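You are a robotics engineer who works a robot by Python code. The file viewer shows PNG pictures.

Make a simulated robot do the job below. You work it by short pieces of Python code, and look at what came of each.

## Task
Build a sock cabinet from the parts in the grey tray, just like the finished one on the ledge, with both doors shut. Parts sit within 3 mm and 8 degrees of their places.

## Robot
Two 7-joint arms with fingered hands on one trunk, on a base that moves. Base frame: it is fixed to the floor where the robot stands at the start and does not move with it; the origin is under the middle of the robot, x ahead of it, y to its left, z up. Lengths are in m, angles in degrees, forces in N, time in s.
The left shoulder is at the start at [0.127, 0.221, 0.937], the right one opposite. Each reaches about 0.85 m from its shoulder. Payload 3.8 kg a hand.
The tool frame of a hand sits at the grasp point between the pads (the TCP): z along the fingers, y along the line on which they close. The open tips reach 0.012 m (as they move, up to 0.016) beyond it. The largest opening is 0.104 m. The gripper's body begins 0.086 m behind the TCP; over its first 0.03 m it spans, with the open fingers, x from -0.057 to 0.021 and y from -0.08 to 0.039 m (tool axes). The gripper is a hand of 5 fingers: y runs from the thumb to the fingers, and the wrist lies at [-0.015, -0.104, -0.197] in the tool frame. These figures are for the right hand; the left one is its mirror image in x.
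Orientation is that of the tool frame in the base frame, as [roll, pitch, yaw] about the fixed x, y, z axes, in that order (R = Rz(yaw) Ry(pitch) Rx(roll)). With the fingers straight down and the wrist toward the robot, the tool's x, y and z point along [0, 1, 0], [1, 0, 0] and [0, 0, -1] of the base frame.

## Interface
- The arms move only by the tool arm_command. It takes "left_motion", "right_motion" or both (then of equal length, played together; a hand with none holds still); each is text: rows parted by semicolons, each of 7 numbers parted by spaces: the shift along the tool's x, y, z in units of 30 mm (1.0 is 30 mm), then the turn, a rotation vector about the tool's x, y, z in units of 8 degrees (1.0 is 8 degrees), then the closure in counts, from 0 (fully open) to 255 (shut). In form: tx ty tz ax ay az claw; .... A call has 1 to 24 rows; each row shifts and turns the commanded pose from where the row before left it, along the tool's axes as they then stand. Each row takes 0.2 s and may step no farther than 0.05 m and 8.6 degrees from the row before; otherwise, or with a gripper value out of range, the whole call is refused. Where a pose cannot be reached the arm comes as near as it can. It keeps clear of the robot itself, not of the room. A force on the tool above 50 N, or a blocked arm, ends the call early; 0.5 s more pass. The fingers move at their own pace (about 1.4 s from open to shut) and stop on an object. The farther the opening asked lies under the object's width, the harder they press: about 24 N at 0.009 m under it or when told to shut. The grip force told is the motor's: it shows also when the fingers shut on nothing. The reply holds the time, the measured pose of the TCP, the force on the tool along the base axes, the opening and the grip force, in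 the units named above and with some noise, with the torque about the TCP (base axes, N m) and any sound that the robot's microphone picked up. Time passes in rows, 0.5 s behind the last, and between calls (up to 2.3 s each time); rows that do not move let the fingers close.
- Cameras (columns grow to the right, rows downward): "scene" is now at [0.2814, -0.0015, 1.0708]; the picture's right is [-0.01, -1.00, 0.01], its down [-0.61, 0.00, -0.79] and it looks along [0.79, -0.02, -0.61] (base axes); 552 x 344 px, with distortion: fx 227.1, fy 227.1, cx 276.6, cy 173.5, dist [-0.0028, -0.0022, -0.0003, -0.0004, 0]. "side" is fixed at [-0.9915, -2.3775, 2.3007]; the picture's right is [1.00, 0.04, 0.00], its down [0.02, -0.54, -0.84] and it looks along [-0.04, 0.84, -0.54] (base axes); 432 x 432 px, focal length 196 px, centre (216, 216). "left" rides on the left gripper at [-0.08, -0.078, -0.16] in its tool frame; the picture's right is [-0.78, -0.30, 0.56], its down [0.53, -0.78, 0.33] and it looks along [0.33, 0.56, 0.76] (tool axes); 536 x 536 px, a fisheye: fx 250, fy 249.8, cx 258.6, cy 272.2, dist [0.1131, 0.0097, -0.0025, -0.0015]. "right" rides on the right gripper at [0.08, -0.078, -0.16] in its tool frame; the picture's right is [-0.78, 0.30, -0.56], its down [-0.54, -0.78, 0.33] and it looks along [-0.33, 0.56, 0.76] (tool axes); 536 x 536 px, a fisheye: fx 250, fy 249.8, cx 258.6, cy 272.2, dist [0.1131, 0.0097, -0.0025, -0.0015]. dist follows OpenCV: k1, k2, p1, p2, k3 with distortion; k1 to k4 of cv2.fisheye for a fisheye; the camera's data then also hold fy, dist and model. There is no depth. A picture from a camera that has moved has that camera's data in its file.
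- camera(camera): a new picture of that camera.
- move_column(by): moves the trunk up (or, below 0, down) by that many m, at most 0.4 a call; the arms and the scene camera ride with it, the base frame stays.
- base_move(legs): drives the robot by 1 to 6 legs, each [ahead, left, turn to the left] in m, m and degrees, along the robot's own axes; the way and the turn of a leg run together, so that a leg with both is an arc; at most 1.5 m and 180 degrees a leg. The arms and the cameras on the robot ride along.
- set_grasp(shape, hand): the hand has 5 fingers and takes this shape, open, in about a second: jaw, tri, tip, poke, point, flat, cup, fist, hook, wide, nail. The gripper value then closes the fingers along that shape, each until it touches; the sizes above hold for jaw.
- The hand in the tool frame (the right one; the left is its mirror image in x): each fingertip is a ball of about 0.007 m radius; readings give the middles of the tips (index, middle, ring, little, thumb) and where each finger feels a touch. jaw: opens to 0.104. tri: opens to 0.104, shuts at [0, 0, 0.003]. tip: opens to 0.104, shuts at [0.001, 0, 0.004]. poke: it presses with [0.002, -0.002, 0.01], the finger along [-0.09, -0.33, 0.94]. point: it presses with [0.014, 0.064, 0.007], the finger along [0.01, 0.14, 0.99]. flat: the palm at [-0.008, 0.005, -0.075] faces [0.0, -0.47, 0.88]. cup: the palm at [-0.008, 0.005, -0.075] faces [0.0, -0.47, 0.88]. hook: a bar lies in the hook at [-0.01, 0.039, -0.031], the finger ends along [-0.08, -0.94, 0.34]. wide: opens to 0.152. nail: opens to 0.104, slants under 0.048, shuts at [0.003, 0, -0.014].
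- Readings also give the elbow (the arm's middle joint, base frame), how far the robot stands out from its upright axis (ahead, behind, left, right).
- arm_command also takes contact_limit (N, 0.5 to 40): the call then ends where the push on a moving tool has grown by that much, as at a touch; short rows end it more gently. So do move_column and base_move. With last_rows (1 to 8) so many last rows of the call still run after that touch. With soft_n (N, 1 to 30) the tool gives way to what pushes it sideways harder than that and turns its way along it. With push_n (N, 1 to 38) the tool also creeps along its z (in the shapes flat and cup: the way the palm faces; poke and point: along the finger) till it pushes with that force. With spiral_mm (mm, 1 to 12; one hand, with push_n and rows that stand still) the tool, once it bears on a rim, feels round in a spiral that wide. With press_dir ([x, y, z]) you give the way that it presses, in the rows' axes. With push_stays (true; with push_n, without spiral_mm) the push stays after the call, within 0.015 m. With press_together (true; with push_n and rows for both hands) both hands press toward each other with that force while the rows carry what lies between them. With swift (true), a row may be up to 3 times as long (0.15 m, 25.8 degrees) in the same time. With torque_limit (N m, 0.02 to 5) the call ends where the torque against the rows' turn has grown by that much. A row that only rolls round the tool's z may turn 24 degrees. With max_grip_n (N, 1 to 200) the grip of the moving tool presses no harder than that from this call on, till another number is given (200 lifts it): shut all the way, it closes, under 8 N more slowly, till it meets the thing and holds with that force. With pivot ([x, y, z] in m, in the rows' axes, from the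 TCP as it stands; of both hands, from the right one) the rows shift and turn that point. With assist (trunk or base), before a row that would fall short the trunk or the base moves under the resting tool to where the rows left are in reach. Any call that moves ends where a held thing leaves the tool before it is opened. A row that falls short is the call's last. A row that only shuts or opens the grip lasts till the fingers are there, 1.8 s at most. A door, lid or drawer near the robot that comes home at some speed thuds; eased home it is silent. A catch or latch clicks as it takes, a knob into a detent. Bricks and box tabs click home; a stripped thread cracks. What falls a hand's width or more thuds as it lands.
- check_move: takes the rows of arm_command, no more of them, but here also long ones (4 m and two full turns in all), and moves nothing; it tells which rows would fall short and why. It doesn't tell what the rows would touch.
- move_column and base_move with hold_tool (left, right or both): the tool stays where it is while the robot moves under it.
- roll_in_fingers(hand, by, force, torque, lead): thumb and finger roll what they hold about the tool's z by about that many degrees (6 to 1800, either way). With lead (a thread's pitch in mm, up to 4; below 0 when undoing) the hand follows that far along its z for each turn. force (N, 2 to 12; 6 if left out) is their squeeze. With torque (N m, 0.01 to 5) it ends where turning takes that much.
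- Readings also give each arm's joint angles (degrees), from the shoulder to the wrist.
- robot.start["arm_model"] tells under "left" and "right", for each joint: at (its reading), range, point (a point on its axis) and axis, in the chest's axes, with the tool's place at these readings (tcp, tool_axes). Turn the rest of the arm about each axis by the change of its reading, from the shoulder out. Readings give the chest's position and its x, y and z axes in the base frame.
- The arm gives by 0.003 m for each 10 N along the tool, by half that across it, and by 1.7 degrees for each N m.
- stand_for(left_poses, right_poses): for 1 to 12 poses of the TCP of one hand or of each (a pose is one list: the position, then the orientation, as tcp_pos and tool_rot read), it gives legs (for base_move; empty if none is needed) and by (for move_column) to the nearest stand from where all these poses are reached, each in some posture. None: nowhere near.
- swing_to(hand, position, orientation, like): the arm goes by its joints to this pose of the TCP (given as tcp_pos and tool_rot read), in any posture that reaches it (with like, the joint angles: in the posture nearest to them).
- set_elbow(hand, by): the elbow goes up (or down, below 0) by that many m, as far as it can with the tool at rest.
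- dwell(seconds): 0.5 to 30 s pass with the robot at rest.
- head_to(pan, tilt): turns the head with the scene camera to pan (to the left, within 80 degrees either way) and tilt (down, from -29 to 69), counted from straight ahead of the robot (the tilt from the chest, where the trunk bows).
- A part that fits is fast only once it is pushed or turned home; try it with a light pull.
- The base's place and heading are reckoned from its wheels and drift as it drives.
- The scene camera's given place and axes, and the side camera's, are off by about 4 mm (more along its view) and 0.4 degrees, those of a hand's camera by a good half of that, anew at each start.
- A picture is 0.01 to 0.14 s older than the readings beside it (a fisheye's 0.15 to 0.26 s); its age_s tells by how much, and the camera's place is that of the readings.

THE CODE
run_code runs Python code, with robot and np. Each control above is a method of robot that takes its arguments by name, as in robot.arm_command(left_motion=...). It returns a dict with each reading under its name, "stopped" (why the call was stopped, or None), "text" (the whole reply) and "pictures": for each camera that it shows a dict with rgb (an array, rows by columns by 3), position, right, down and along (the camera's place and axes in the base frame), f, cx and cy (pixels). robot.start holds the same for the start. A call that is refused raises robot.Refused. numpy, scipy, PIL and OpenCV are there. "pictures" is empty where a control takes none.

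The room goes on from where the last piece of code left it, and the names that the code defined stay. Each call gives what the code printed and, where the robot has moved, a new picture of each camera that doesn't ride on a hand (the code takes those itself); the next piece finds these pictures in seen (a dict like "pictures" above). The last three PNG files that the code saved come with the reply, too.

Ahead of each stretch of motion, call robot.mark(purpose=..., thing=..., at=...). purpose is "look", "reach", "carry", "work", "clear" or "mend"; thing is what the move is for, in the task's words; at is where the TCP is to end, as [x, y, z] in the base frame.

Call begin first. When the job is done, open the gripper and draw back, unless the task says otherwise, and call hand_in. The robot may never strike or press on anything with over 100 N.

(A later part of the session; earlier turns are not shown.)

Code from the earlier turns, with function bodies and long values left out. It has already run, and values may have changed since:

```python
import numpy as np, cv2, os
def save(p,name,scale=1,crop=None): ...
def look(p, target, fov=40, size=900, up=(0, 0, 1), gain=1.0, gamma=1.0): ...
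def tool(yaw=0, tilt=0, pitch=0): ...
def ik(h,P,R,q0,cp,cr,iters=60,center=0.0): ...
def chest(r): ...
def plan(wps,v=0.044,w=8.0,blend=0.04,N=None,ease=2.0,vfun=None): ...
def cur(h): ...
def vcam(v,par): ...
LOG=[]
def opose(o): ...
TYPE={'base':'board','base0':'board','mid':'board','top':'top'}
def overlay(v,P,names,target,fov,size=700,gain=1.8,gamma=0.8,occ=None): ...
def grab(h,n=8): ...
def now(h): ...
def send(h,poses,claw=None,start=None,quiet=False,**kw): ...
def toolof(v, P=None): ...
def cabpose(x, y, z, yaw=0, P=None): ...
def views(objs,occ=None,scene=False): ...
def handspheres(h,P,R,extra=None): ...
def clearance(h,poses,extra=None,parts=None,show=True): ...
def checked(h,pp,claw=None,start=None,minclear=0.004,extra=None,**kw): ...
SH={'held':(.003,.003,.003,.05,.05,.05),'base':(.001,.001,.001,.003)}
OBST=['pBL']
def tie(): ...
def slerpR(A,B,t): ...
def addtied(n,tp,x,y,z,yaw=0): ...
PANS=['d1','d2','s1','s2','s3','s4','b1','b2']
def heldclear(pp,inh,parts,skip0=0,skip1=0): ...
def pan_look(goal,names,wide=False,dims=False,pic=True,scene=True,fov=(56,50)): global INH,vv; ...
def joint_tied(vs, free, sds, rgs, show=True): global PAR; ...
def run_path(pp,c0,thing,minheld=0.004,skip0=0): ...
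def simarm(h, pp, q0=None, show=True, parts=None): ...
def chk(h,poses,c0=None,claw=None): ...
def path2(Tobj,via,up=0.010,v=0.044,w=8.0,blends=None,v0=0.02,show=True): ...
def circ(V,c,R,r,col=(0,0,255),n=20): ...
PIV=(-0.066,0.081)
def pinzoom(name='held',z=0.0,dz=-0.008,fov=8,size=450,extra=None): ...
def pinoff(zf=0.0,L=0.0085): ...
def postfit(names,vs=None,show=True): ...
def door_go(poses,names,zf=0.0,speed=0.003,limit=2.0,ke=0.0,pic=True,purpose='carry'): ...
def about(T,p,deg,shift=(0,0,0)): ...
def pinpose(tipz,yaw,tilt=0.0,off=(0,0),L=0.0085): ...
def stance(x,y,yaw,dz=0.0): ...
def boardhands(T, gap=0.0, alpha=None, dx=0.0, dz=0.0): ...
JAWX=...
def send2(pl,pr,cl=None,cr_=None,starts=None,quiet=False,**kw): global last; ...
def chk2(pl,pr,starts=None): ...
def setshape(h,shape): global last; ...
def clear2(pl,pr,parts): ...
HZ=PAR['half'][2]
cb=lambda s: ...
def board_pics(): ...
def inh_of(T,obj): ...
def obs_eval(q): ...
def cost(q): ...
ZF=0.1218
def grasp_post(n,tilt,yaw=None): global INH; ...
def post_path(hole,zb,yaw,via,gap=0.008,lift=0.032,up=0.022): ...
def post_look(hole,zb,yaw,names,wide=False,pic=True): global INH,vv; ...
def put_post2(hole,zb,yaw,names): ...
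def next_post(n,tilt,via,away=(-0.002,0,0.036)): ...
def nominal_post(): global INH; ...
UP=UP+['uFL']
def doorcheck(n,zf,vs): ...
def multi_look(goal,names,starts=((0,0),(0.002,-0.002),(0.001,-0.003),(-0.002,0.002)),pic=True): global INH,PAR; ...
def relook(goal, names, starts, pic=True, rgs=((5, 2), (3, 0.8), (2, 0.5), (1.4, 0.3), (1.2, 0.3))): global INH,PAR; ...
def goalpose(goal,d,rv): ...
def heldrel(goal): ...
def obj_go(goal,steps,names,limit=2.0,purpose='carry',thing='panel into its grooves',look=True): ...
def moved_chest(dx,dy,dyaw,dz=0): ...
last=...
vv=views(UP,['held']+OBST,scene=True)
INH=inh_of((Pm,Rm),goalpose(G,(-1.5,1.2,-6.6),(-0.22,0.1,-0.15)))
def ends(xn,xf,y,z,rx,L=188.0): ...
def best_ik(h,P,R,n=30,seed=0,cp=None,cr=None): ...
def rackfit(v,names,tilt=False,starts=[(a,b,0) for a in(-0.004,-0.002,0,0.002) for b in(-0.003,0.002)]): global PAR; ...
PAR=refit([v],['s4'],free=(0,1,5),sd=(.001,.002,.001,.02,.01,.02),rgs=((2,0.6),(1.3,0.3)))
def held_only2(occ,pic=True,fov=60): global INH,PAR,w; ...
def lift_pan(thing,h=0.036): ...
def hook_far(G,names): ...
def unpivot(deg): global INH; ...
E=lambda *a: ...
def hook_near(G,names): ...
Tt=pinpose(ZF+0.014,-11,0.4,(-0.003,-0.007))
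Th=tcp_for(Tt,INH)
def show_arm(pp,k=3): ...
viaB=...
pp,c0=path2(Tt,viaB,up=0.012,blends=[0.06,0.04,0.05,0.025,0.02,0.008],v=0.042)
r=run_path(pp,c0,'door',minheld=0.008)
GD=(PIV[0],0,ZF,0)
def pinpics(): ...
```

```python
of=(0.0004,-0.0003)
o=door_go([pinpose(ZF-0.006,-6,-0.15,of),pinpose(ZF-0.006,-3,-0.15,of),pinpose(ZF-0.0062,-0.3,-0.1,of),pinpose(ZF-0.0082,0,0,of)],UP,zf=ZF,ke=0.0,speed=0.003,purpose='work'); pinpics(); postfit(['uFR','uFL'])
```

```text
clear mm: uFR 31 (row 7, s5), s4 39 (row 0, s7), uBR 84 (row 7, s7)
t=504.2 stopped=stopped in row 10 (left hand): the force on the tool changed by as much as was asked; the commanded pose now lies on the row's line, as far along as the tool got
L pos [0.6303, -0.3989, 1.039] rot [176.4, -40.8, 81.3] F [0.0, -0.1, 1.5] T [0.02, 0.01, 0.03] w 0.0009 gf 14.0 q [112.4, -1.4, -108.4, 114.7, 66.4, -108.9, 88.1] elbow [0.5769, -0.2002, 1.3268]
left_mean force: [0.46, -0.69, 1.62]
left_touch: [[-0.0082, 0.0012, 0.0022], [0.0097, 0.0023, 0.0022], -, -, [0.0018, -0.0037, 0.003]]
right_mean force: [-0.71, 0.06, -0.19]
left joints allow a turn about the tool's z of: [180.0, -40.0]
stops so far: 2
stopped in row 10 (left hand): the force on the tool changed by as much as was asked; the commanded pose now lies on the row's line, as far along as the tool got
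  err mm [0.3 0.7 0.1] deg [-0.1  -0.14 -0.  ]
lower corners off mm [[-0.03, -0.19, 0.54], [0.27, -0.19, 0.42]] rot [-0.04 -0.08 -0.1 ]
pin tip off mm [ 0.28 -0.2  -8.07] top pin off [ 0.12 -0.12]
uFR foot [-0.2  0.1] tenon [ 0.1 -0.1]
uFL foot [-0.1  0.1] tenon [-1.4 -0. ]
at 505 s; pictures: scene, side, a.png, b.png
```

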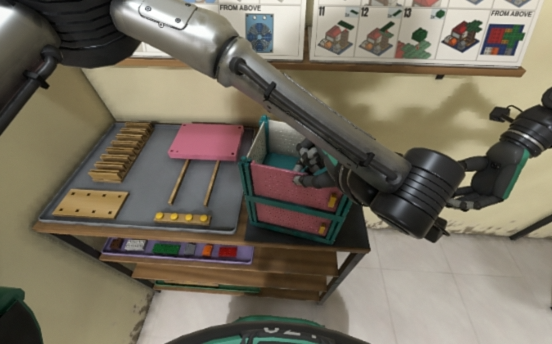

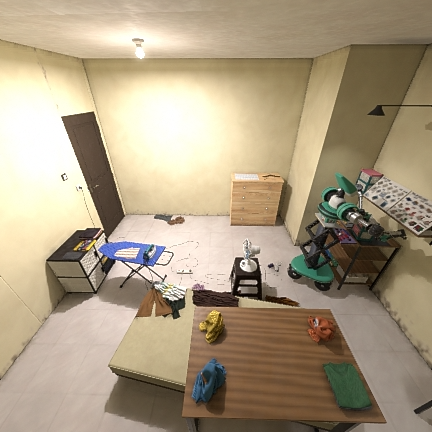

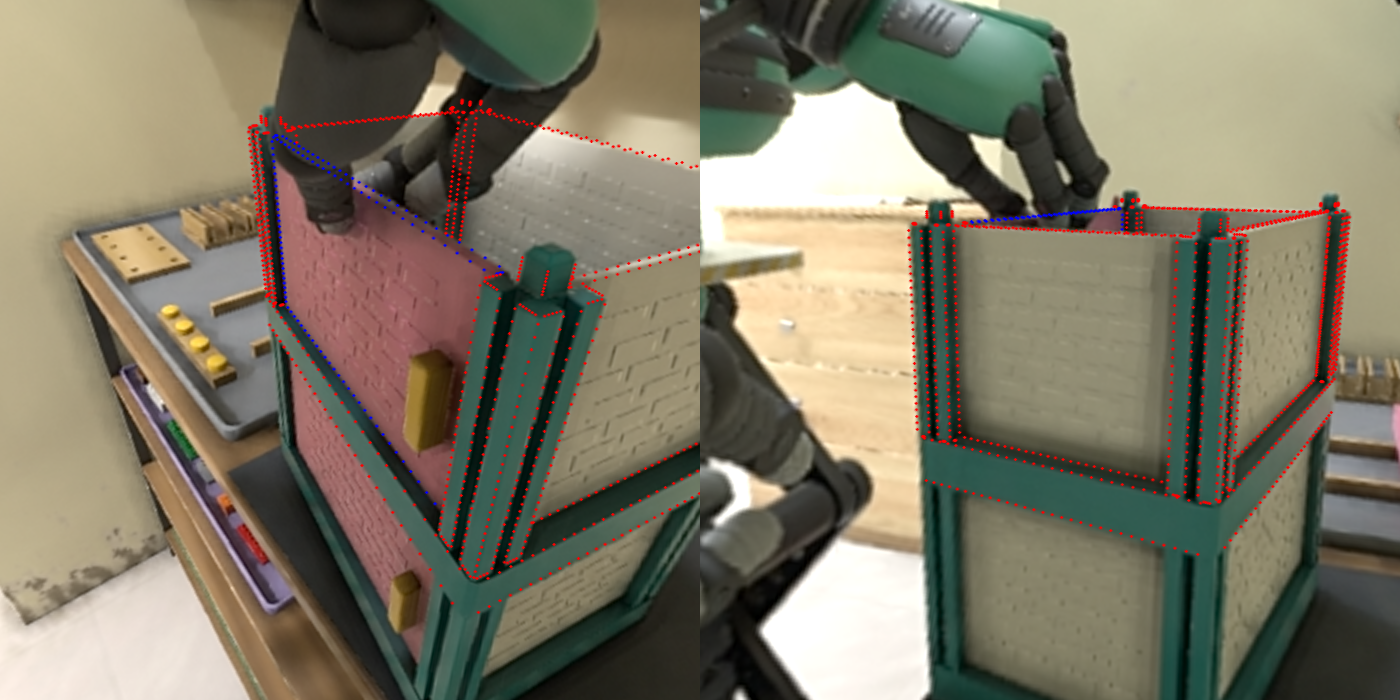

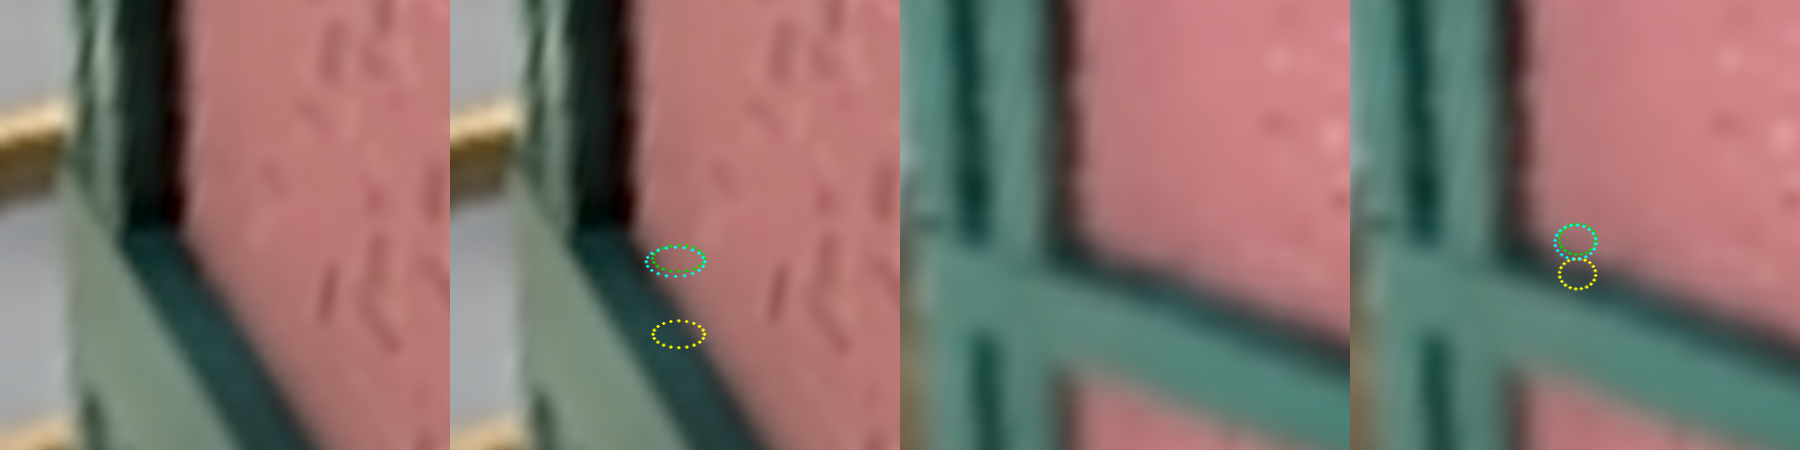

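```python
print(PAR['top'],PAR['half'],TYPE['top'],TYPE['mid'])
for i,l in enumerate(LOG):
    if 'left_shape' in l and l.get('left_shape')=='jaw' and l.get('right_shape')=='jaw' and 250<l['time_s']<330: print(l['time_s'],l['left_tcp_pos'],l['left_tool_rot'],l['left_ft_force'],l['left_joint angles'],'|',l['right_tcp_pos'],l['right_tool_rot'],l['right_ft_force'],l['right_joint angles'],l['robot x, y, heading'])
save(np.hstack([look(vcam(vv[2],PAR),np.array([0.8,-0.1,0.82]),50,900,gain=1.3)['rgb'],look(vcam(vv[0],PAR),np.array([0.68,-0.1,0.82]),30,900,gain=1.3)['rgb']]),'a.png')
```

```text
[ 0.9234 -0.095   0.831   0.0186] [0.0754 0.1104 0.0107] top board
266.8 [0.762, -0.0162, 0.8739] [-134.9, 0.1, -179.2] [-0.7, 0.5, 0.0] [41.3, 60.0, -46.3, 90.6, 74.1, -83.2, 112.0] | [0.7638, -0.1838, 0.8727] [-134.9, 0.0, 0.9] [-0.6, -0.5, -0.1] [83.6, 3.8, -103.3, 69.5, -91.0, 66.3, -24.6] [0.288, -0.3166, 0.2]
273.3 [0.7646, -0.0281, 0.8753] [-136.6, 0.2, -174.2] [-0.1, 16.9, -1.2] [41.5, 59.1, -46.6, 93.1, 71.4, -84.2, 120.1] | [0.7696, -0.1731, 0.8723] [-137.2, 0.0, -2.3] [1.2, -16.0, -0.3] [83.7, -0.3, -103.5, 65.2, -91.1, 68.3, -21.2] [0.2881, -0.3166, 0.2]
276.4 [0.7623, -0.0245, 0.8961] [-136.7, 0.1, -174.3] [-0.1, 18.3, -0.5] [42.3, 60.5, -45.4, 95.0, 72.6, -86.4, 121.0] | [0.765, -0.1743, 0.8923] [-137.2, 0.0, -2.5] [0.7, -17.4, -0.5] [85.8, 1.2, -102.6, 68.3, -90.5, 70.0, -19.7] [0.288, -0.3166, 0.2]
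290.4 [0.7204, -0.329, 1.0049] [-135.8, -1.2, 174.6] [1.3, 4.9, 17.9] [61.4, 23.1, -56.2, 101.1, 68.1, -107.3, 150.1] | [0.6959, -0.4817, 1.0053] [-136.7, 1.2, -13.9] [0.5, -0.6, 20.6] [95.2, 64.9, -95.2, 120.3, -87.5, 81.1, -20.9] [0.2881, -0.3165, 0.2]
305.3 [0.7208, -0.3315, 0.9966] [-135.4, -2.0, 174.5] [0.8, 5.4, 1.2] [60.6, 23.3, -56.4, 100.9, 68.2, -106.6, 149.7] | [0.6966, -0.4847, 0.98] [-136.3, 2.0, -14.1] [0.0, -7.0, -0.5] [92.7, 65.0, -96.6, 119.7, -89.4, 78.6, -21.6] [0.288, -0.3166, 0.2]
311.2 [0.7151, -0.3077, 1.0164] [-134.5, -2.0, 174.5] [-0.2, 1.1, 0.5] [65.9, 30.5, -59.8, 104.8, 76.3, -103.4, 151.0] | [0.6915, -0.5062, 0.9999] [-135.7, 2.1, -13.7] [-0.8, -0.6, 0.1] [94.3, 69.9, -95.0, 121.1, -86.9, 80.6, -25.3] [0.288, -0.3166, 0.2]
at 505 s; pictures: a.png
```

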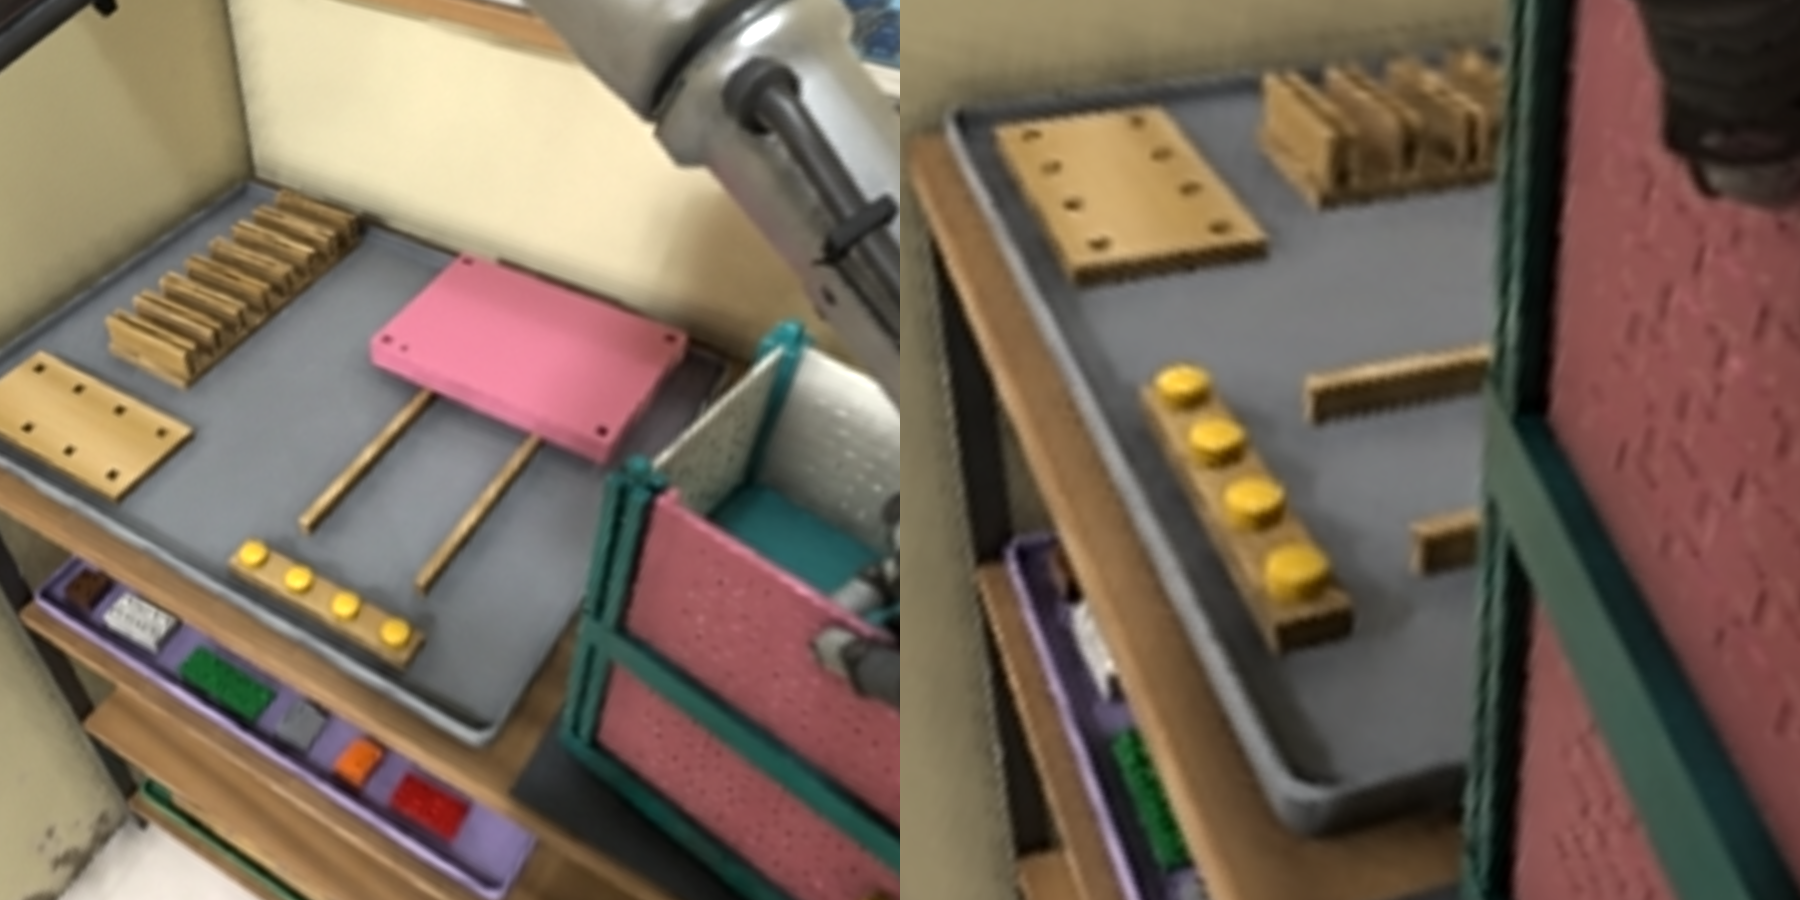

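```python
addtied('d1','door',PIV[0],0,ZF+0.0005,0); UP.append('d1'); print(PANS)
cp,cr=chest(last); cT,RT=opose(PAR['top'])
def hookpose(alpha,tilt,dz=0.0,dx=0.0,yaw=0,dy=0.0):
    R=RT@tool(yaw,tilt,-alpha); tip=np.array([0.011,0.059,0.004]); return cT+RT@np.array([0.0754+0.007+dx,dy,HZ-0.008+dz])-R@tip,R
for al,ti in((10,0),(10,-15),(8,-15),(8,-25),(0,-15)):
    T=hookpose(al,ti,dz=0.02 if al==0 else 0); q,e,m,pts=ik('left',*T,[70,50,-80,70,40,-60,90],cp,cr,iters=200,center=0.03)
    print(al,ti,T[0].round(3),'e %.1f m %.0f'%(e*1000,m),q.round(0),'wrist',pts[5].round(3),'elbow',pts[3].round(3)); clearance('left',[T],extra=JAWX[:5],parts=OBST); simarm('left',[T],q0=q)
# two-hand grip after the drag
for x,y in((0.75,-0.095),(0.745,-0.075)):
    Tb=(np.array([x,y,cT[2]]),RT); H=boardhands(Tb,0.0); H2=boardhands(Tb,0.012,dz=0.04)
    clear2([H2['left'],H['left']],[H2['right'],H['right']],OBST)
    for h,q0 in(('left',[41,60,-46,91,74,-83,112]),('right',[84,0,-103,65,-91,68,-22])):
        q,e,m,pts=ik(h,*H[h],q0,cp,cr,iters=200,center=0.01); print(h,'e %.1f m %.0f'%(e*1000,m),q.round(0)); simarm(h,[H[h]],q0=q)
```

```text
[]
10 0 [ 0.949 -0.106  0.848] e 0.0 m 29 [ 73.  23. -79.  31.  73. -49.  11.] wrist [ 0.88  -0.092  1.06 ] elbow [ 0.563 -0.077  1.148]
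clear mm: ledge 16 (row 0, s0), table 23 (row 0, s13), back 28 (row 0, s16)
arm: max err 0.0000, least margin 29, end q [ 73.  23. -79.  31.  73. -49.  11.] elbow [ 0.563 -0.077  1.148]
  links clear mm: ledge 20 (row 0), model 115 (row 0), back 137 (row 0)
10 -15 [ 0.949 -0.102  0.85 ] e 1.1 m 9 [ 74.  18. -72.  11.  96. -49. -13.] wrist [ 0.877 -0.034  1.052] elbow [ 0.571 -0.104  1.15 ]
clear mm: table 21 (row 0, s14), ledge 25 (row 0, s0), back 28 (row 0, s16)
arm: max err 0.0011, least margin 9, end q [ 74.  18. -72.  11.  96. -49. -13.] elbow [ 0.571 -0.104  1.15 ]
  links clear mm: ledge 27 (row 0), model 77 (row 0), back 137 (row 0)
8 -15 [ 0.948 -0.102  0.848] e 0.0 m 23 [ 71.  25. -71.  25.  92. -47.  -5.] wrist [ 0.871 -0.035  1.047] elbow [ 0.557 -0.069  1.14 ]
clear mm: table 21 (row 0, s14), ledge 29 (row 0, s0), back 30 (row 0, s16)
arm: max err 0.0000, least margin 23, end q [ 71.  25. -71.  25.  92. -47.  -5.] elbow [ 0.557 -0.069  1.14 ]
  links clear mm: ledge 33 (row 0), model 81 (row 0), back 143 (row 0)
8 -25 [ 0.948 -0.099  0.849] e 8.9 m 16 [ 67.  23. -54.  18.  92. -51. -16.] wrist [ 0.862 -0.004  1.033] elbow [ 0.556 -0.074  1.133]
clear mm: table 18 (row 0, s14), back 29 (row 0, s16), ledge 43 (row 0, s0)
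arm: max err 0.0090, least margin 16, end q [ 68.  23. -55.  18.  93. -51. -16.] elbow [ 0.556 -0.074  1.133]
  links clear mm: ledge 47 (row 0), model 77 (row 0), back 151 (row 0)
0 -15 [ 0.947 -0.104  0.86 ] e 0.0 m 47 [ 69.  38. -78.  49.  86. -36.  12.] wrist [ 0.841 -0.041  1.047] elbow [ 0.527 -0.011  1.14 ]
clear mm: ledge 29 (row 0, s0), back 35 (row 0, s16), table 41 (row 0, s14)
arm: max err 0.0000, least margin 47, end q [ 69.  38. -78.  49.  86. -36.  12.] elbow [ 0.527 -0.011  1.14 ]
  links clear mm: ledge 41 (row 0), model 85 (row 0), back 173 (row 0)
left clear mm: ledge 13 (row 0, s11), table 18 (row 1, s13), model 25 (row 0, s11), back 189 (row 0, s11)
right clear mm: ledge 13 (row 0, s11), table 18 (row 1, s13), uBL 28 (row 1, s0), mid 29 (row 0, s9)
left e 0.0 m 32 [ 43.  61. -45.  79.  76. -83. 100.]
arm: max err 0.0000, least margin 32, end q [ 43.  61. -45.  79.  76. -83. 100.] elbow [0.418 0.079 1.128]
  links clear mm: ledge 55 (row 0), model 74 (row 0), wall 163 (row 0)
right e 0.0 m 6 [  80.  -17. -101.   41.  -89.   69.  -33.]
arm: max err 0.0000, least margin 6, end q [  80.  -17. -101.   41.  -89.   69.  -33.] elbow [ 0.56  -0.496  1.169]
  links clear mm: s3 24 (row 0), uFL 35 (row 0), uBL 40 (row 0)
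left clear mm: ledge 13 (row 0, s11), table 18 (row 1, s13), model 25 (row 0, s11), wall 170 (row 0, s0)
right clear mm: ledge 13 (row 0, s11), table 18 (row 1, s13), s3 46 (row 1, s0), uBL 47 (row 1, s0)
left e 0.0 m 32 [ 43.  62. -45.  77.  78. -83.  98.]
arm: max err 0.0000, least margin 32, end q [ 43.  62. -45.  77.  78. -83.  98.] elbow [0.412 0.083 1.132]
  links clear mm: ledge 59 (row 0), model 78 (row 0), wall 159 (row 0)
right e 0.0 m 1 [  79.  -22. -100.   34.  -89.   70.  -35.]
arm: max err 0.0000, least margin 1, end q [  79.  -22. -100.   34.  -89.   70.  -35.] elbow [ 0.547 -0.471  1.168]
  links clear mm: uFL 29 (row 0), s3 30 (row 0), d1 42 (row 0)
at 505 s; pictures: none, as the robot has not moved
```

```python
def boardways(x0=0.745,y0=-0.093):
    T0=(np.array([x0,y0,cT[2]]),RT); T1=cabpose(0,0,ZF+0.1+HZ); h=T1[0][2]+0.034
    return [T0,(T0[0]+[0,0,0.028],RT),(np.array([0.69,y0,cT[2]+0.06]),RT),(np.array([0.69,y0-0.01,h]),RT),(np.array([0.693,-0.28,h]),slerpR(RT,T1[1],0.6)),(T1[0]+[0,0,0.034],T1[1]),T1]
def hands_at(T,dz=-0.005):
    H=boardhands(T,0.0,dz=dz); out={}
    for h,s,deg in(('left',1,5),('right',-1,-3.5)):
        tip=H[h][0]+H[h][1]@np.array([0.011*s,0.0587,0.003]); out[h]=about(H[h],tip,deg,T[1]@np.array([0,-s*0.004,0]))
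    return out
W=boardways(); dense=plan(W,v=0.03,w=3,blend=0.02,ease=0)
for sx,sy,dzt in((0.2725,-0.385,0),(0.2725,-0.385,0.12),(0.285,-0.33,0),(0.285,-0.33,0.12)):
    print('stance',sx,sy,dzt)
    for h,q in(('left',np.array([43,61,-45,79,76,-83,110.])),('right',np.array([80,-10,-101,50,-89,69,-30.]))):
        qs=[];es=[];ms=[]
        for T in [W[0]]+dense:
            rise=np.clip(T[0][2]-cT[2]-0.06,0,dzt); c_,r_=stance(sx,sy,0.1,rise); q,e,m,pts=ik(h,*hands_at(T)[h],q,c_,r_,iters=60); qs.append(q); es.append(e); ms.append(m)
        qs=np.array(qs); print('  ',h,'err %.1f margin %.0f'%(max(es)*1000,min(ms)),'travel',np.abs(np.diff(qs,axis=0)).sum(0).round(0),'top',qs[len(qs)//2].round(0),'end',qs[-1].round(0))
```

```text
stance 0.2725 -0.385 0
   left err 0.0 margin 0 travel [48. 65. 36. 37. 25. 41. 43.] top [  60.   69.  -32.  103.   91. -114.  124.] end [  73.   33.  -53.  102.   82. -111.  147.]
   right err 0.0 margin 5 travel [30. 70. 20. 78. 18. 27. 31.] top [105.   2. -85.  78. -78.  90.  -9.] end [100.  52. -85. 115. -80.  90. -12.]
stance 0.2725 -0.385 0.12
   left err 0.0 margin 10 travel [33. 62. 27. 37. 33. 32. 38.] top [ 45.  74. -37. 106.  87. -95. 121.] end [  58.   34.  -54.  103.   69. -102.  142.]
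   right err 0.0 margin 5 travel [21. 70. 12. 77. 11. 15. 32.] top [ 95.   3. -94.  82. -86.  78.  -8.] end [ 95.  52. -99. 117. -91.  74. -12.]
stance 0.285 -0.33 0
   left err 0.0 margin 0 travel [49. 69. 39. 38. 32. 41. 39.] top [  61.   65.  -33.  110.   93. -114.  135.] end [  75.   26.  -56.  101.   81. -110.  154.]
   right err 0.0 margin 21 travel [27. 65. 21. 59. 21. 30. 28.] top [106.  14. -86.  91. -77.  89.  -7.] end [102.  63. -86. 120. -78.  90. -19.]
stance 0.285 -0.33 0.12
   left err 0.0 margin 9 travel [34. 66. 30. 37. 35. 33. 35.] top [ 46.  71. -38. 113.  86. -96. 130.] end [  59.   27.  -58.  102.   67. -102.  148.]
   right err 0.0 margin 21 travel [20. 65. 13. 59. 13. 16. 29.] top [ 97.  14. -95.  95. -86.  77.  -6.] end [  96.   63. -101.  121.  -91.   75.  -19.]
at 505 s; pictures: none, as the robot has not moved
```

```python
c0=now('left'); Rh=hookpose(2,-10)[1]; tg=hookpose(2,-10,dz=0.026,dx=-0.012); print(tg[0])
S=lambda t: slerpR(c0[1],Rh,t)
wps=[c0,(c0[0]+[0,0,0.048],c0[1]),(np.array([0.71,-0.36,1.095]),S(0.1)),(np.array([0.765,-0.21,1.075]),S(0.4)),(np.array([0.785,-0.13,0.95]),S(0.75)),(np.array([0.84,-0.104,0.878]),S(1)),tg]
pp=plan(wps,blend=[0.018,0.05,0.06,0.06,0.04],v=0.046,vfun=lambda p:0.016+0.6*min(np.linalg.norm(p-tg[0]),np.linalg.norm(p-c0[0])))+[tg]*2
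i0=[i for i,p in enumerate(pp) if p[0][2]<1.03 and i>4][0]; print(len(pp),i0)
clearance('left',pp[:i0],parts=OBST+['top'],extra=np.array([[-0.009,0.015,0.004,0.008],[0.009,0.015,0.004,0.008],[0,-0.015,0.003,0.008]])[:0]); clearance('left',pp[i0:],parts=OBST+['top'],extra=JAWX); print(chk('left',pp[:24],c0)); simarm('left',pp); show_arm(pp,2)
```

```text
[ 0.9352 -0.1046  0.8676]
19 9
clear mm: ledge 27 (row 8, s9), d1 36 (row 0, s7), uFR 36 (row 0, s5)
clear mm: top 10 (row 7, s14), ledge 13 (row 6, s0), back 46 (row 7, s16)
every row is in reach
arm: max err 0.0000, least margin 5, end q [  86.   39. -111.   55.   97.  -29.   22.] elbow [ 0.54  -0.005  1.195]
  links clear mm: ledge 25 (row 15), model 87 (row 16), poster 111 (row 10)
   0 [ 0.63  -0.399  1.046] [ 113.   -1. -108.  115.   67. -109.   87.] 0.0 0.386
   2 [ 0.652 -0.389  1.09 ] [ 117.    5. -104.  115.   68. -108.   81.] 0.0 0.386
   4 [ 0.717 -0.334  1.091] [ 117.   20. -107.  115.   63.  -98.   74.] 0.0 0.383
   6 [ 0.749 -0.254  1.08 ] [ 117.   39. -110.  120.   58.  -86.   68.] 0.0 0.362
   8 [ 0.771 -0.185  1.035] [ 113.   55. -113.  120.   54.  -72.   64.] 0.0 0.364
   10 [ 0.786 -0.14   0.963] [ 105.   63. -117.  113.   52.  -54.   63.] 0.0 0.392
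   12 [ 0.829 -0.11   0.895] [  96.   59. -118.   94.   63.  -34.   56.] 0.0 0.466
   14 [ 0.907 -0.104  0.871] [  89.   45. -115.   67.   89.  -27.   32.] 0.0 0.550
   16 [ 0.935 -0.105  0.868] [  86.   39. -111.   55.   97.  -29.   22.] 0.0 0.577
   18 [ 0.935 -0.105  0.868] [  86.   39. -111.   55.   97.  -29.   22.] 0.0 0.577
   18 [ 0.935 -0.105  0.868] [  86.   39. -111.   55.   97.  -29.   22.] 0.0 0.577
at 505 s; pictures: scene, side
```

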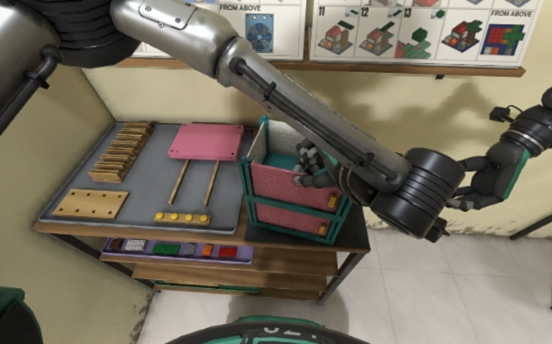

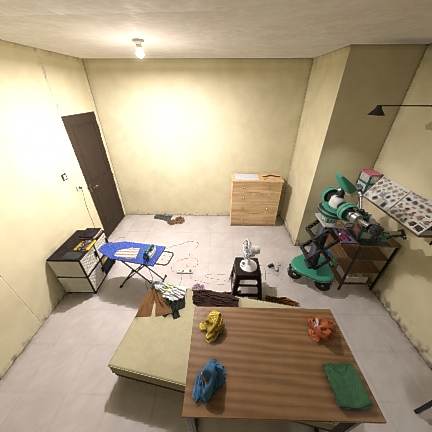

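```python
wps[5]=(np.array([0.835,-0.104,0.873]),S(1))
pp=plan(wps,blend=[0.018,0.05,0.06,0.06,0.04],v=0.046,vfun=lambda p:0.014+0.5*min(np.linalg.norm(p-tg[0]),np.linalg.norm(p-c0[0])))+[tg]*2
i0=[i for i,p in enumerate(pp) if p[0][2]<1.04 and i>4][0]
cl=[218]*i0+list(np.linspace(190,0,7))+[0]*20; cl=cl[:len(pp)]
ok=clearance('left',pp[i0:],parts=OBST+['top'],extra=JAWX)>0.006 and chk('left',pp,c0).startswith('every')
if ok:
    robot.mark(purpose='clear',thing='door',at=wps[1][0].tolist()); send('left',[c0],218,start=c0,quiet=True)
    robot.mark(purpose='reach',thing='top board',at=tg[0].tolist()); r=send('left',pp,cl,start=c0)
    if not r['stopped']:
        setshape('left','jaw'); print(last['left_fingertips'])
        vv=views(UP,OBST,scene=True)[1:]; joint_tied(vv,{'base':[0,1,2,3]},{'base':SH['base']},rgs=((3,0.8),(2,0.5),(1.4,0.3))); doorcheck('d1',ZF,vv); doorcheck('d2',0,vv); postfit(['uFL','uFR','uBL','uBR'])
        v=dict(p=grab('left'),cam='left',old=0,occ=['top']); rackfit(v,['top'],starts=[(0,0,0),(0,0.003,0),(-0.003,0.003,0)])
        P,R=toolof(v); save(np.hstack([overlay(v,PAR,['top'],P+[0.01,0,-0.02],70,900,gain=1.3,occ=['top']),overlay(vv[1],PAR,UP+['d2'],cabpose(0,0,0.12)[0],45,900,gain=1.4,occ=OBST)]),'a.png')
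```

```text
clear mm: top 10 (row 8, s14), ledge 13 (row 7, s0), back 46 (row 8, s16)
t=510.3 stopped=None
L pos [0.933, -0.1035, 0.8667] rot [-177.9, 9.9, 91.2] F [-0.2, 0.9, -0.3] T [0.0, -0.01, 0.03] w 0.0967 gf 0.0 q [86.1, 39.0, -112.3, 56.1, 96.8, -28.7, 23.1] elbow [0.54, -0.0039, 1.1957]
left_mean force: [-0.02, 0.12, -0.06]
right_mean force: [0.12, 0.28, 0.29]
left joints allow a turn about the tool's z of: [0.0, -70.0]
stops so far: 2
  err mm [-2.2  1.1 -0.9] deg [0.1  0.1  0.12]
[[-0.0063, 0.0556, 0.0041], [0.0101, 0.059, 0.0038], [0.0289, 0.0559, 0.0012], [0.0425, 0.0496, -0.0155], [0.001, -0.0586, 0.0016]]
base [ 0.6964 -0.4049  0.8179] [-10.19] moved [ 0.1 -0.2  0. ] sd [0.61 0.61 0.61]
  view right [-0.4 -0.1  0.6 -0.7 -0.8 -1.7] [('mid', 52, 0.34), ('uBL', 8, 0.3), ('uBR', 141, 0.24), ('uFR', 78, 0.18), ('uFL', 6, 0.5), ('b1', 62, 0.24), ('s4', 53, 0.42), ('s3', 40, 0.14), ('d1', 40, 0.34)]
  view scene [ 0.3 -0.3 -0.4 -0.5 -0.2  0.3] [('mid', 39, 0.17), ('uBL', 51, 0.44), ('uBR', 67, 0.26), ('uFR', 95, 0.34), ('uFL', 80, 0.26), ('b1', 77, 0.53), ('s4', 39, 0.19), ('s3', 29, 0.13), ('d1', 109, 0.2)]
t_d [ 0.6321 -0.3935  0.9509] [-10.21   0.    -0.25] moved mm [ 0.6 -0.3  0. ] sd [0.29 0.27 0.  ] [(39, 0.29), (108, 0.12)]
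door off mm [ 0.6 -0.2  0.5] rot [-0.   -0.25 -0.02]
t_d [ 0.6321 -0.3932  0.8291] [-9.97  0.   -0.67] moved mm [ 0.6 -0.   0. ] sd [0.38 0.51 0.  ] [(27, 0.05)]
door off mm [0.6 0.1 0.5] rot [ 0.   -0.67  0.22]
uFL foot [-0.1  0.2] tenon [-0.9  0.1]
uFR foot [ 0.  -0.1] tenon [-0.7  0.5]
uBL foot [-0.   0.2] tenon [ 0.4 -0. ]
uBR foot [-0.1 -0.4] tenon [-0.2  0.3]
[(129, [-0.3, 0.4, -0.8]), (129, [-0.3, 0.4, -0.8]), (129, [-0.3, 0.4, -0.8])]
hand really at [ 0.9329 -0.1031  0.8661] reading off by [-0.3  0.4 -0.8]
at 515 s; pictures: scene, side, a.png
```

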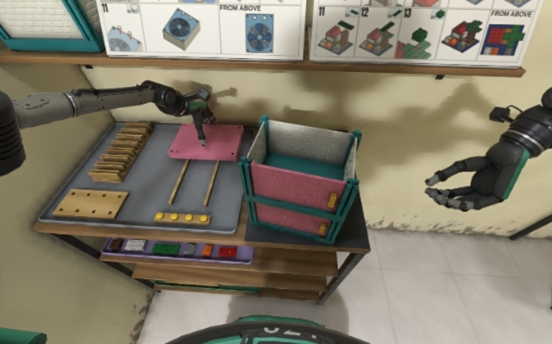

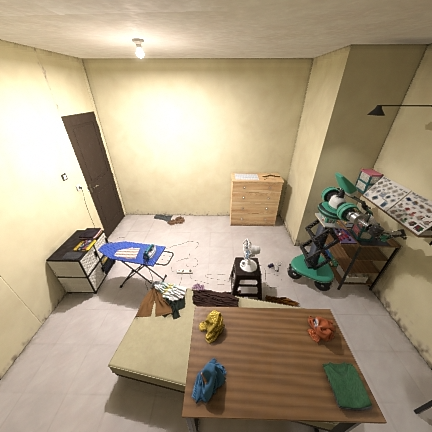

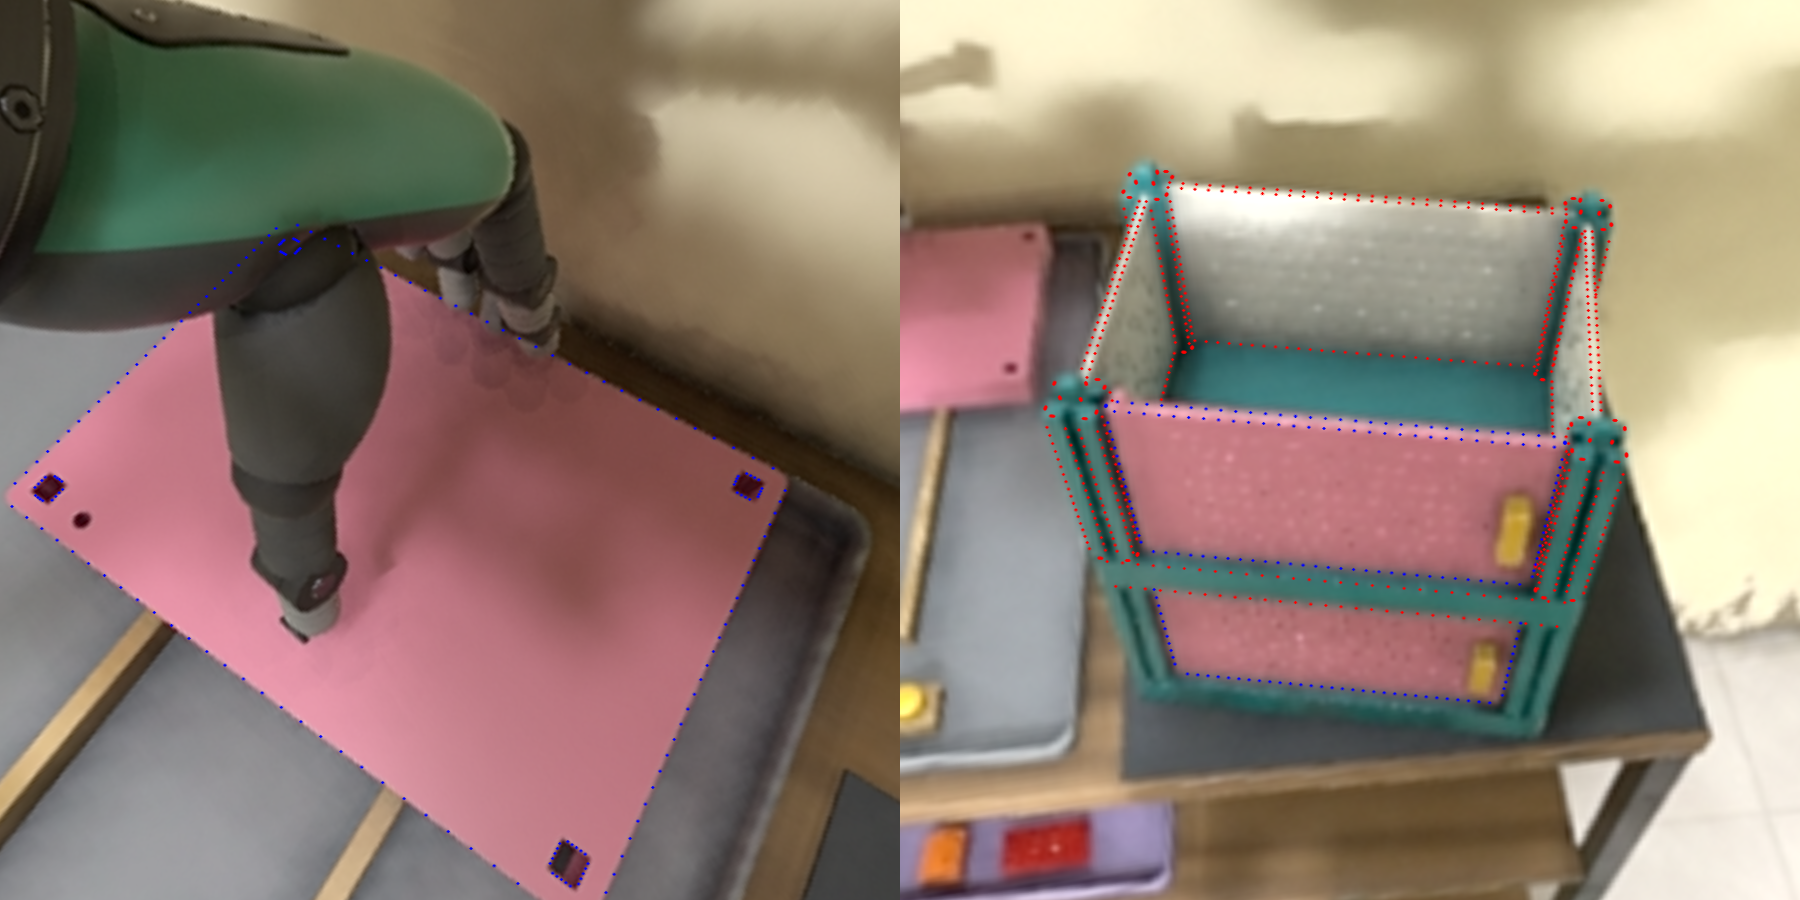

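```python
cT,RT=opose(PAR['top']); c0=now('left'); off=c0[0]-toolof(v)[0]+0.5*(cur('left')[0]-c0[0]); print(off)
sh=lambda T:(T[0]+off,T[1])
A=sh(hookpose(5,-10,dz=0.022,dx=0.008)); B=sh(hookpose(8,-10,dz=0.0,dx=0.008))
pp=plan([c0,A,B],v=0.009,w=2.5,blend=0.008,ease=1); clearance('left',pp,extra=JAWX,parts=OBST); simarm('left',pp)
tl=np.array(last['left_fingertips'])
for P,R in pp: print(((tl@R.T+P-off-cT)@RT*1000).round(0).tolist())
robot.mark(purpose='reach',thing='top board',at=B[0].tolist())
r=checked('left',pp,0,start=c0,contact_limit=4,extra=JAWX)
```

```text
[ 0.0024 -0.0008  0.0017]
clear mm: ledge 9 (row 1, s0), back 19 (row 4, s16), table 24 (row 4, s14)
arm: max err 0.0000, least margin 13, end q [ 77.  18. -99.  15. 114. -43.  -8.] elbow [ 0.572 -0.103  1.153]
  links clear mm: ledge 13 (row 1), model 80 (row 1), back 133 (row 4)
[[73.0, -16.0, 30.0], [76.0, -0.0, 27.0], [73.0, 19.0, 27.0], [68.0, 35.0, 41.0], [-41.0, -8.0, 37.0]]
[[81.0, -17.0, 29.0], [84.0, -1.0, 26.0], [81.0, 19.0, 25.0], [76.0, 35.0, 40.0], [-33.0, -8.0, 38.0]]
[[87.0, -17.0, 22.0], [90.0, -1.0, 20.0], [87.0, 18.0, 19.0], [83.0, 35.0, 34.0], [-27.0, -7.0, 35.0]]
[[87.0, -17.0, 13.0], [90.0, -1.0, 10.0], [88.0, 18.0, 10.0], [83.0, 35.0, 25.0], [-26.0, -7.0, 28.0]]
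[[87.0, -17.0, 6.0], [90.0, -1.0, 3.0], [88.0, 18.0, 3.0], [84.0, 35.0, 18.0], [-26.0, -7.0, 23.0]]
clear mm: ledge 9 (row 1, s0), back 19 (row 4, s16), table 24 (row 4, s14)
t=519.5 stopped=None
L pos [0.9564, -0.104, 0.8465] rot [-172.1, 10.0, 91.2] F [-0.1, 0.3, 0.1] T [0.0, -0.03, 0.0] w 0.0967 gf 0.0 q [77.2, 21.8, -99.3, 22.0, 111.1, -41.6, -3.5] elbow [0.565, -0.0853, 1.1564]
left joints allow a turn about the tool's z of: [0.0, -40.0]
stops so far: 2
  err mm [-2.1 -0.  -2.8] deg [ 0.   -0.1   0.15]
at 520 s; pictures: scene, side
```

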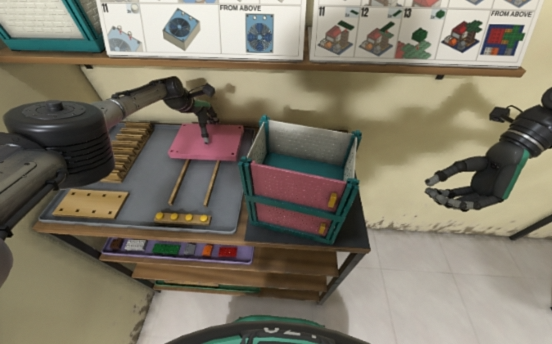

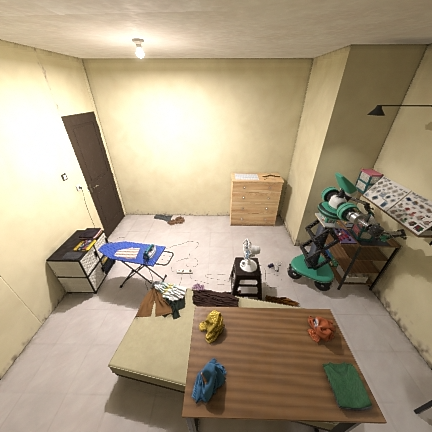

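```python
sl,sr=now('left'),now('right'); D=0.180
Tb=(cT-RT[:,0]*0.175,RT); HG=hands_at(Tb); Rr=HG['right'][1]
wr=[sr,(np.array([0.66,-0.635,1.10]),slerpR(sr[1],Rr,0.35)),(np.array([0.675,-0.52,1.165]),slerpR(sr[1],Rr,0.8)),(np.array([0.685,-0.33,1.16]),Rr)]
pr=plan(wr,v=0.042,blend=0.06,N=14); s=np.cumsum([0.4,0.7,1,1.3,1.5,1.6,1.6,1.6,1.6,1.5,1.3,1,0.7,0.35]); s=s/s[-1]*D
pl=[(sl[0]-RT[:,0]*d,sl[1]) for d in s]
clear2(pl,pr,OBST); print(chk2(pl,pr,(sl,sr))); simarm('left',pl); simarm('right',pr); print(np.diff([0]+list(s)).round(3), [np.linalg.norm(b[0]-a[0]).round(3) for a,b in zip([sr]+pr[:-1],pr)])
def handgap(pl,pr):
    out=[]
    for a,b in zip(pl,pr):
        X,r=handspheres('left',*a,JAWX); Y,q=handspheres('right',*b,JAWX); out.append((np.linalg.norm(X[:,None]-Y[None],axis=2)-r[:,None]-q[None]).min())
    print('hands apart mm',round(min(out)*1000),'row',int(np.argmin(out))); return min(out)
handgap(pl,pr)
```

```text
left clear mm: table 23 (row 0, s14), ledge 24 (row 0, s0), back 26 (row 0, s16), model 79 (row 0, s0)
right clear mm: ledge 53 (row 1, s11), uFR 57 (row 9, s14), s4 58 (row 8, s13), d1 61 (row 13, s14)
every row is in reach
arm: max err 0.0000, least margin 25, end q [  94.   62. -122.   97.   67.  -31.   54.] elbow [0.455 0.082 1.224]
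  links clear mm: ledge 25 (row 0), model 88 (row 1), back 141 (row 0)
arm: max err 0.0000, least margin 18, end q [109.  25. -86.  99. -72.  90. -11.] elbow [ 0.564 -0.703  1.318]
  links clear mm: poster 107 (row 0), ledge 108 (row 0), uFR 258 (row 13)
[0.004 0.008 0.011 0.014 0.017 0.018 0.018 0.018 0.018 0.017 0.014 0.011 0.008 0.004] [np.float64(0.013), np.float64(0.029), np.float64(0.033), np.float64(0.033), np.float64(0.033), np.float64(0.033), np.float64(0.033), np.float64(0.033), np.float64(0.033), np.float64(0.033), np.float64(0.033), np.float64(0.033), np.float64(0.029), np.float64(0.013)]
hands apart mm 177 row 13
at 522 s; pictures: scene, side
```

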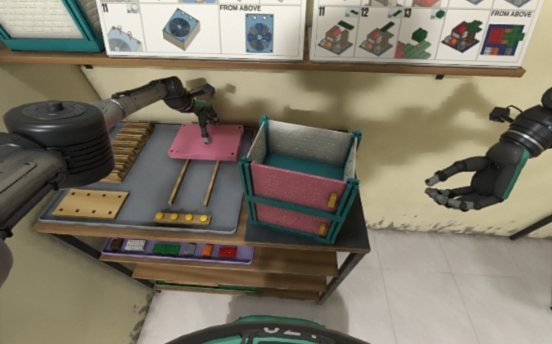

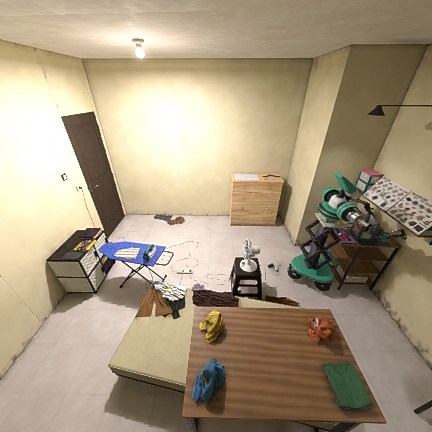

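```python
robot.mark(purpose='work',thing='top board drawn forward along its rails',at=pl[-1][0].tolist())
pl2=pl+[pl[-1]]*2; pr2=pr+[pr[-1]]*2; crr=[240,240]+list(np.linspace(220,0,9))+[0]*5
r=send2(pl2,pr2,0,crr,starts=(sl,sr),max_grip_n=200)
PAR['top']=PAR['top'].copy(); PAR['top'][:2]-=RT[:2,0]*0.175
vv=views(['top'],['top']+OBST,scene=True)
for w_ in vv[1:]: w_['objs']=['top']+UP
joint_tied(vv,{'top':[0,1,3],'base':[0,1,2,3]},{'top':(.008,.008,.001,.05),'base':SH['base']},rgs=((12,4),(9,3),(7,2.5),(5,2),(4,1.2),(3,0.8),(2,0.5),(1.4,0.3)))
c=PAR['top'][:3]; save(np.hstack([overlay(w_,PAR,w_['objs'],c,f_,650,gain=1.3,occ=w_['occ']) for w_,f_ in zip(vv,(80,50,40))]),'a.png')
```

```text
t=525.7 stopped=None
L pos [0.7758, -0.1081, 0.8477] rot [-172.2, 10.0, 91.2] F [0.2, 0.7, -0.4] T [0.0, 0.0, 0.01] w 0.0947 gf 0.0 q [95.8, 62.2, -124.5, 97.7, 66.4, -30.3, 54.8] elbow [0.4575, 0.0799, 1.2285]
R pos [0.6853, -0.3299, 1.1614] rot [-135.1, -0.1, -2.5] F [0.1, -0.1, -0.7] T [-0.01, -0.02, -0.02] w 0.0981 gf 0.0 q [111.5, 24.5, -87.6, 99.2, -70.5, 89.2, -11.3] elbow [0.5626, -0.7038, 1.3273]
left_mean force: [0.63, 0.02, 0.13]
right_mean force: [0.21, 0.14, 0.22]
left joints allow a turn about the tool's z of: [10.0, -150.0]
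right joints allow a turn about the tool's z of: [360.0, -270.0]
stops so far: 2
   left err mm [-0.1 -0.6 -1. ] deg [-0.02 -0.22  0.08]
   right err mm [0.3 0.1 1.4] deg [-0.1  -0.1  -0.07]
top [ 0.7538 -0.0901  0.831 ] [-4.09] moved [5.4 8.2 0. ] sd [0.6 0.6 0. ]
base [ 0.6957 -0.4053  0.8176] [-10.08] moved [-0.7 -0.4 -0.3] sd [0.52 0.52 0.43]
  view left [-0.2 -0.5  0.5 -0.1 -0.8  0.2] [('top', 141, 0.06)]
  view right [-0.9  0.1 -0.2 -0.8  0.6 -0.2] [('top', 114, 0.08), ('uBL', 35, 0.18), ('uBR', 40, 0.34), ('uFR', 51, 0.43), ('uFL', 46, 0.14), ('b1', 110, 0.54), ('s4', 59, 0.31), ('s3', 76, 0.16), ('d1', 68, 0.17)]
  view scene [ 0.3  0.4 -0.7 -0.4  0.4  0.6] [('top', 148, 0.09), ('mid', 41, 0.18), ('uBL', 45, 0.45), ('uBR', 8, 0.21), ('uFR', 90, 0.36), ('uFL', 81, 0.26), ('b1', 65, 0.52), ('s4', 39, 0.2), ('s3', 29, 0.21), ('d1', 108, 0.17)]
at 527 s; pictures: scene, side, a.png
```

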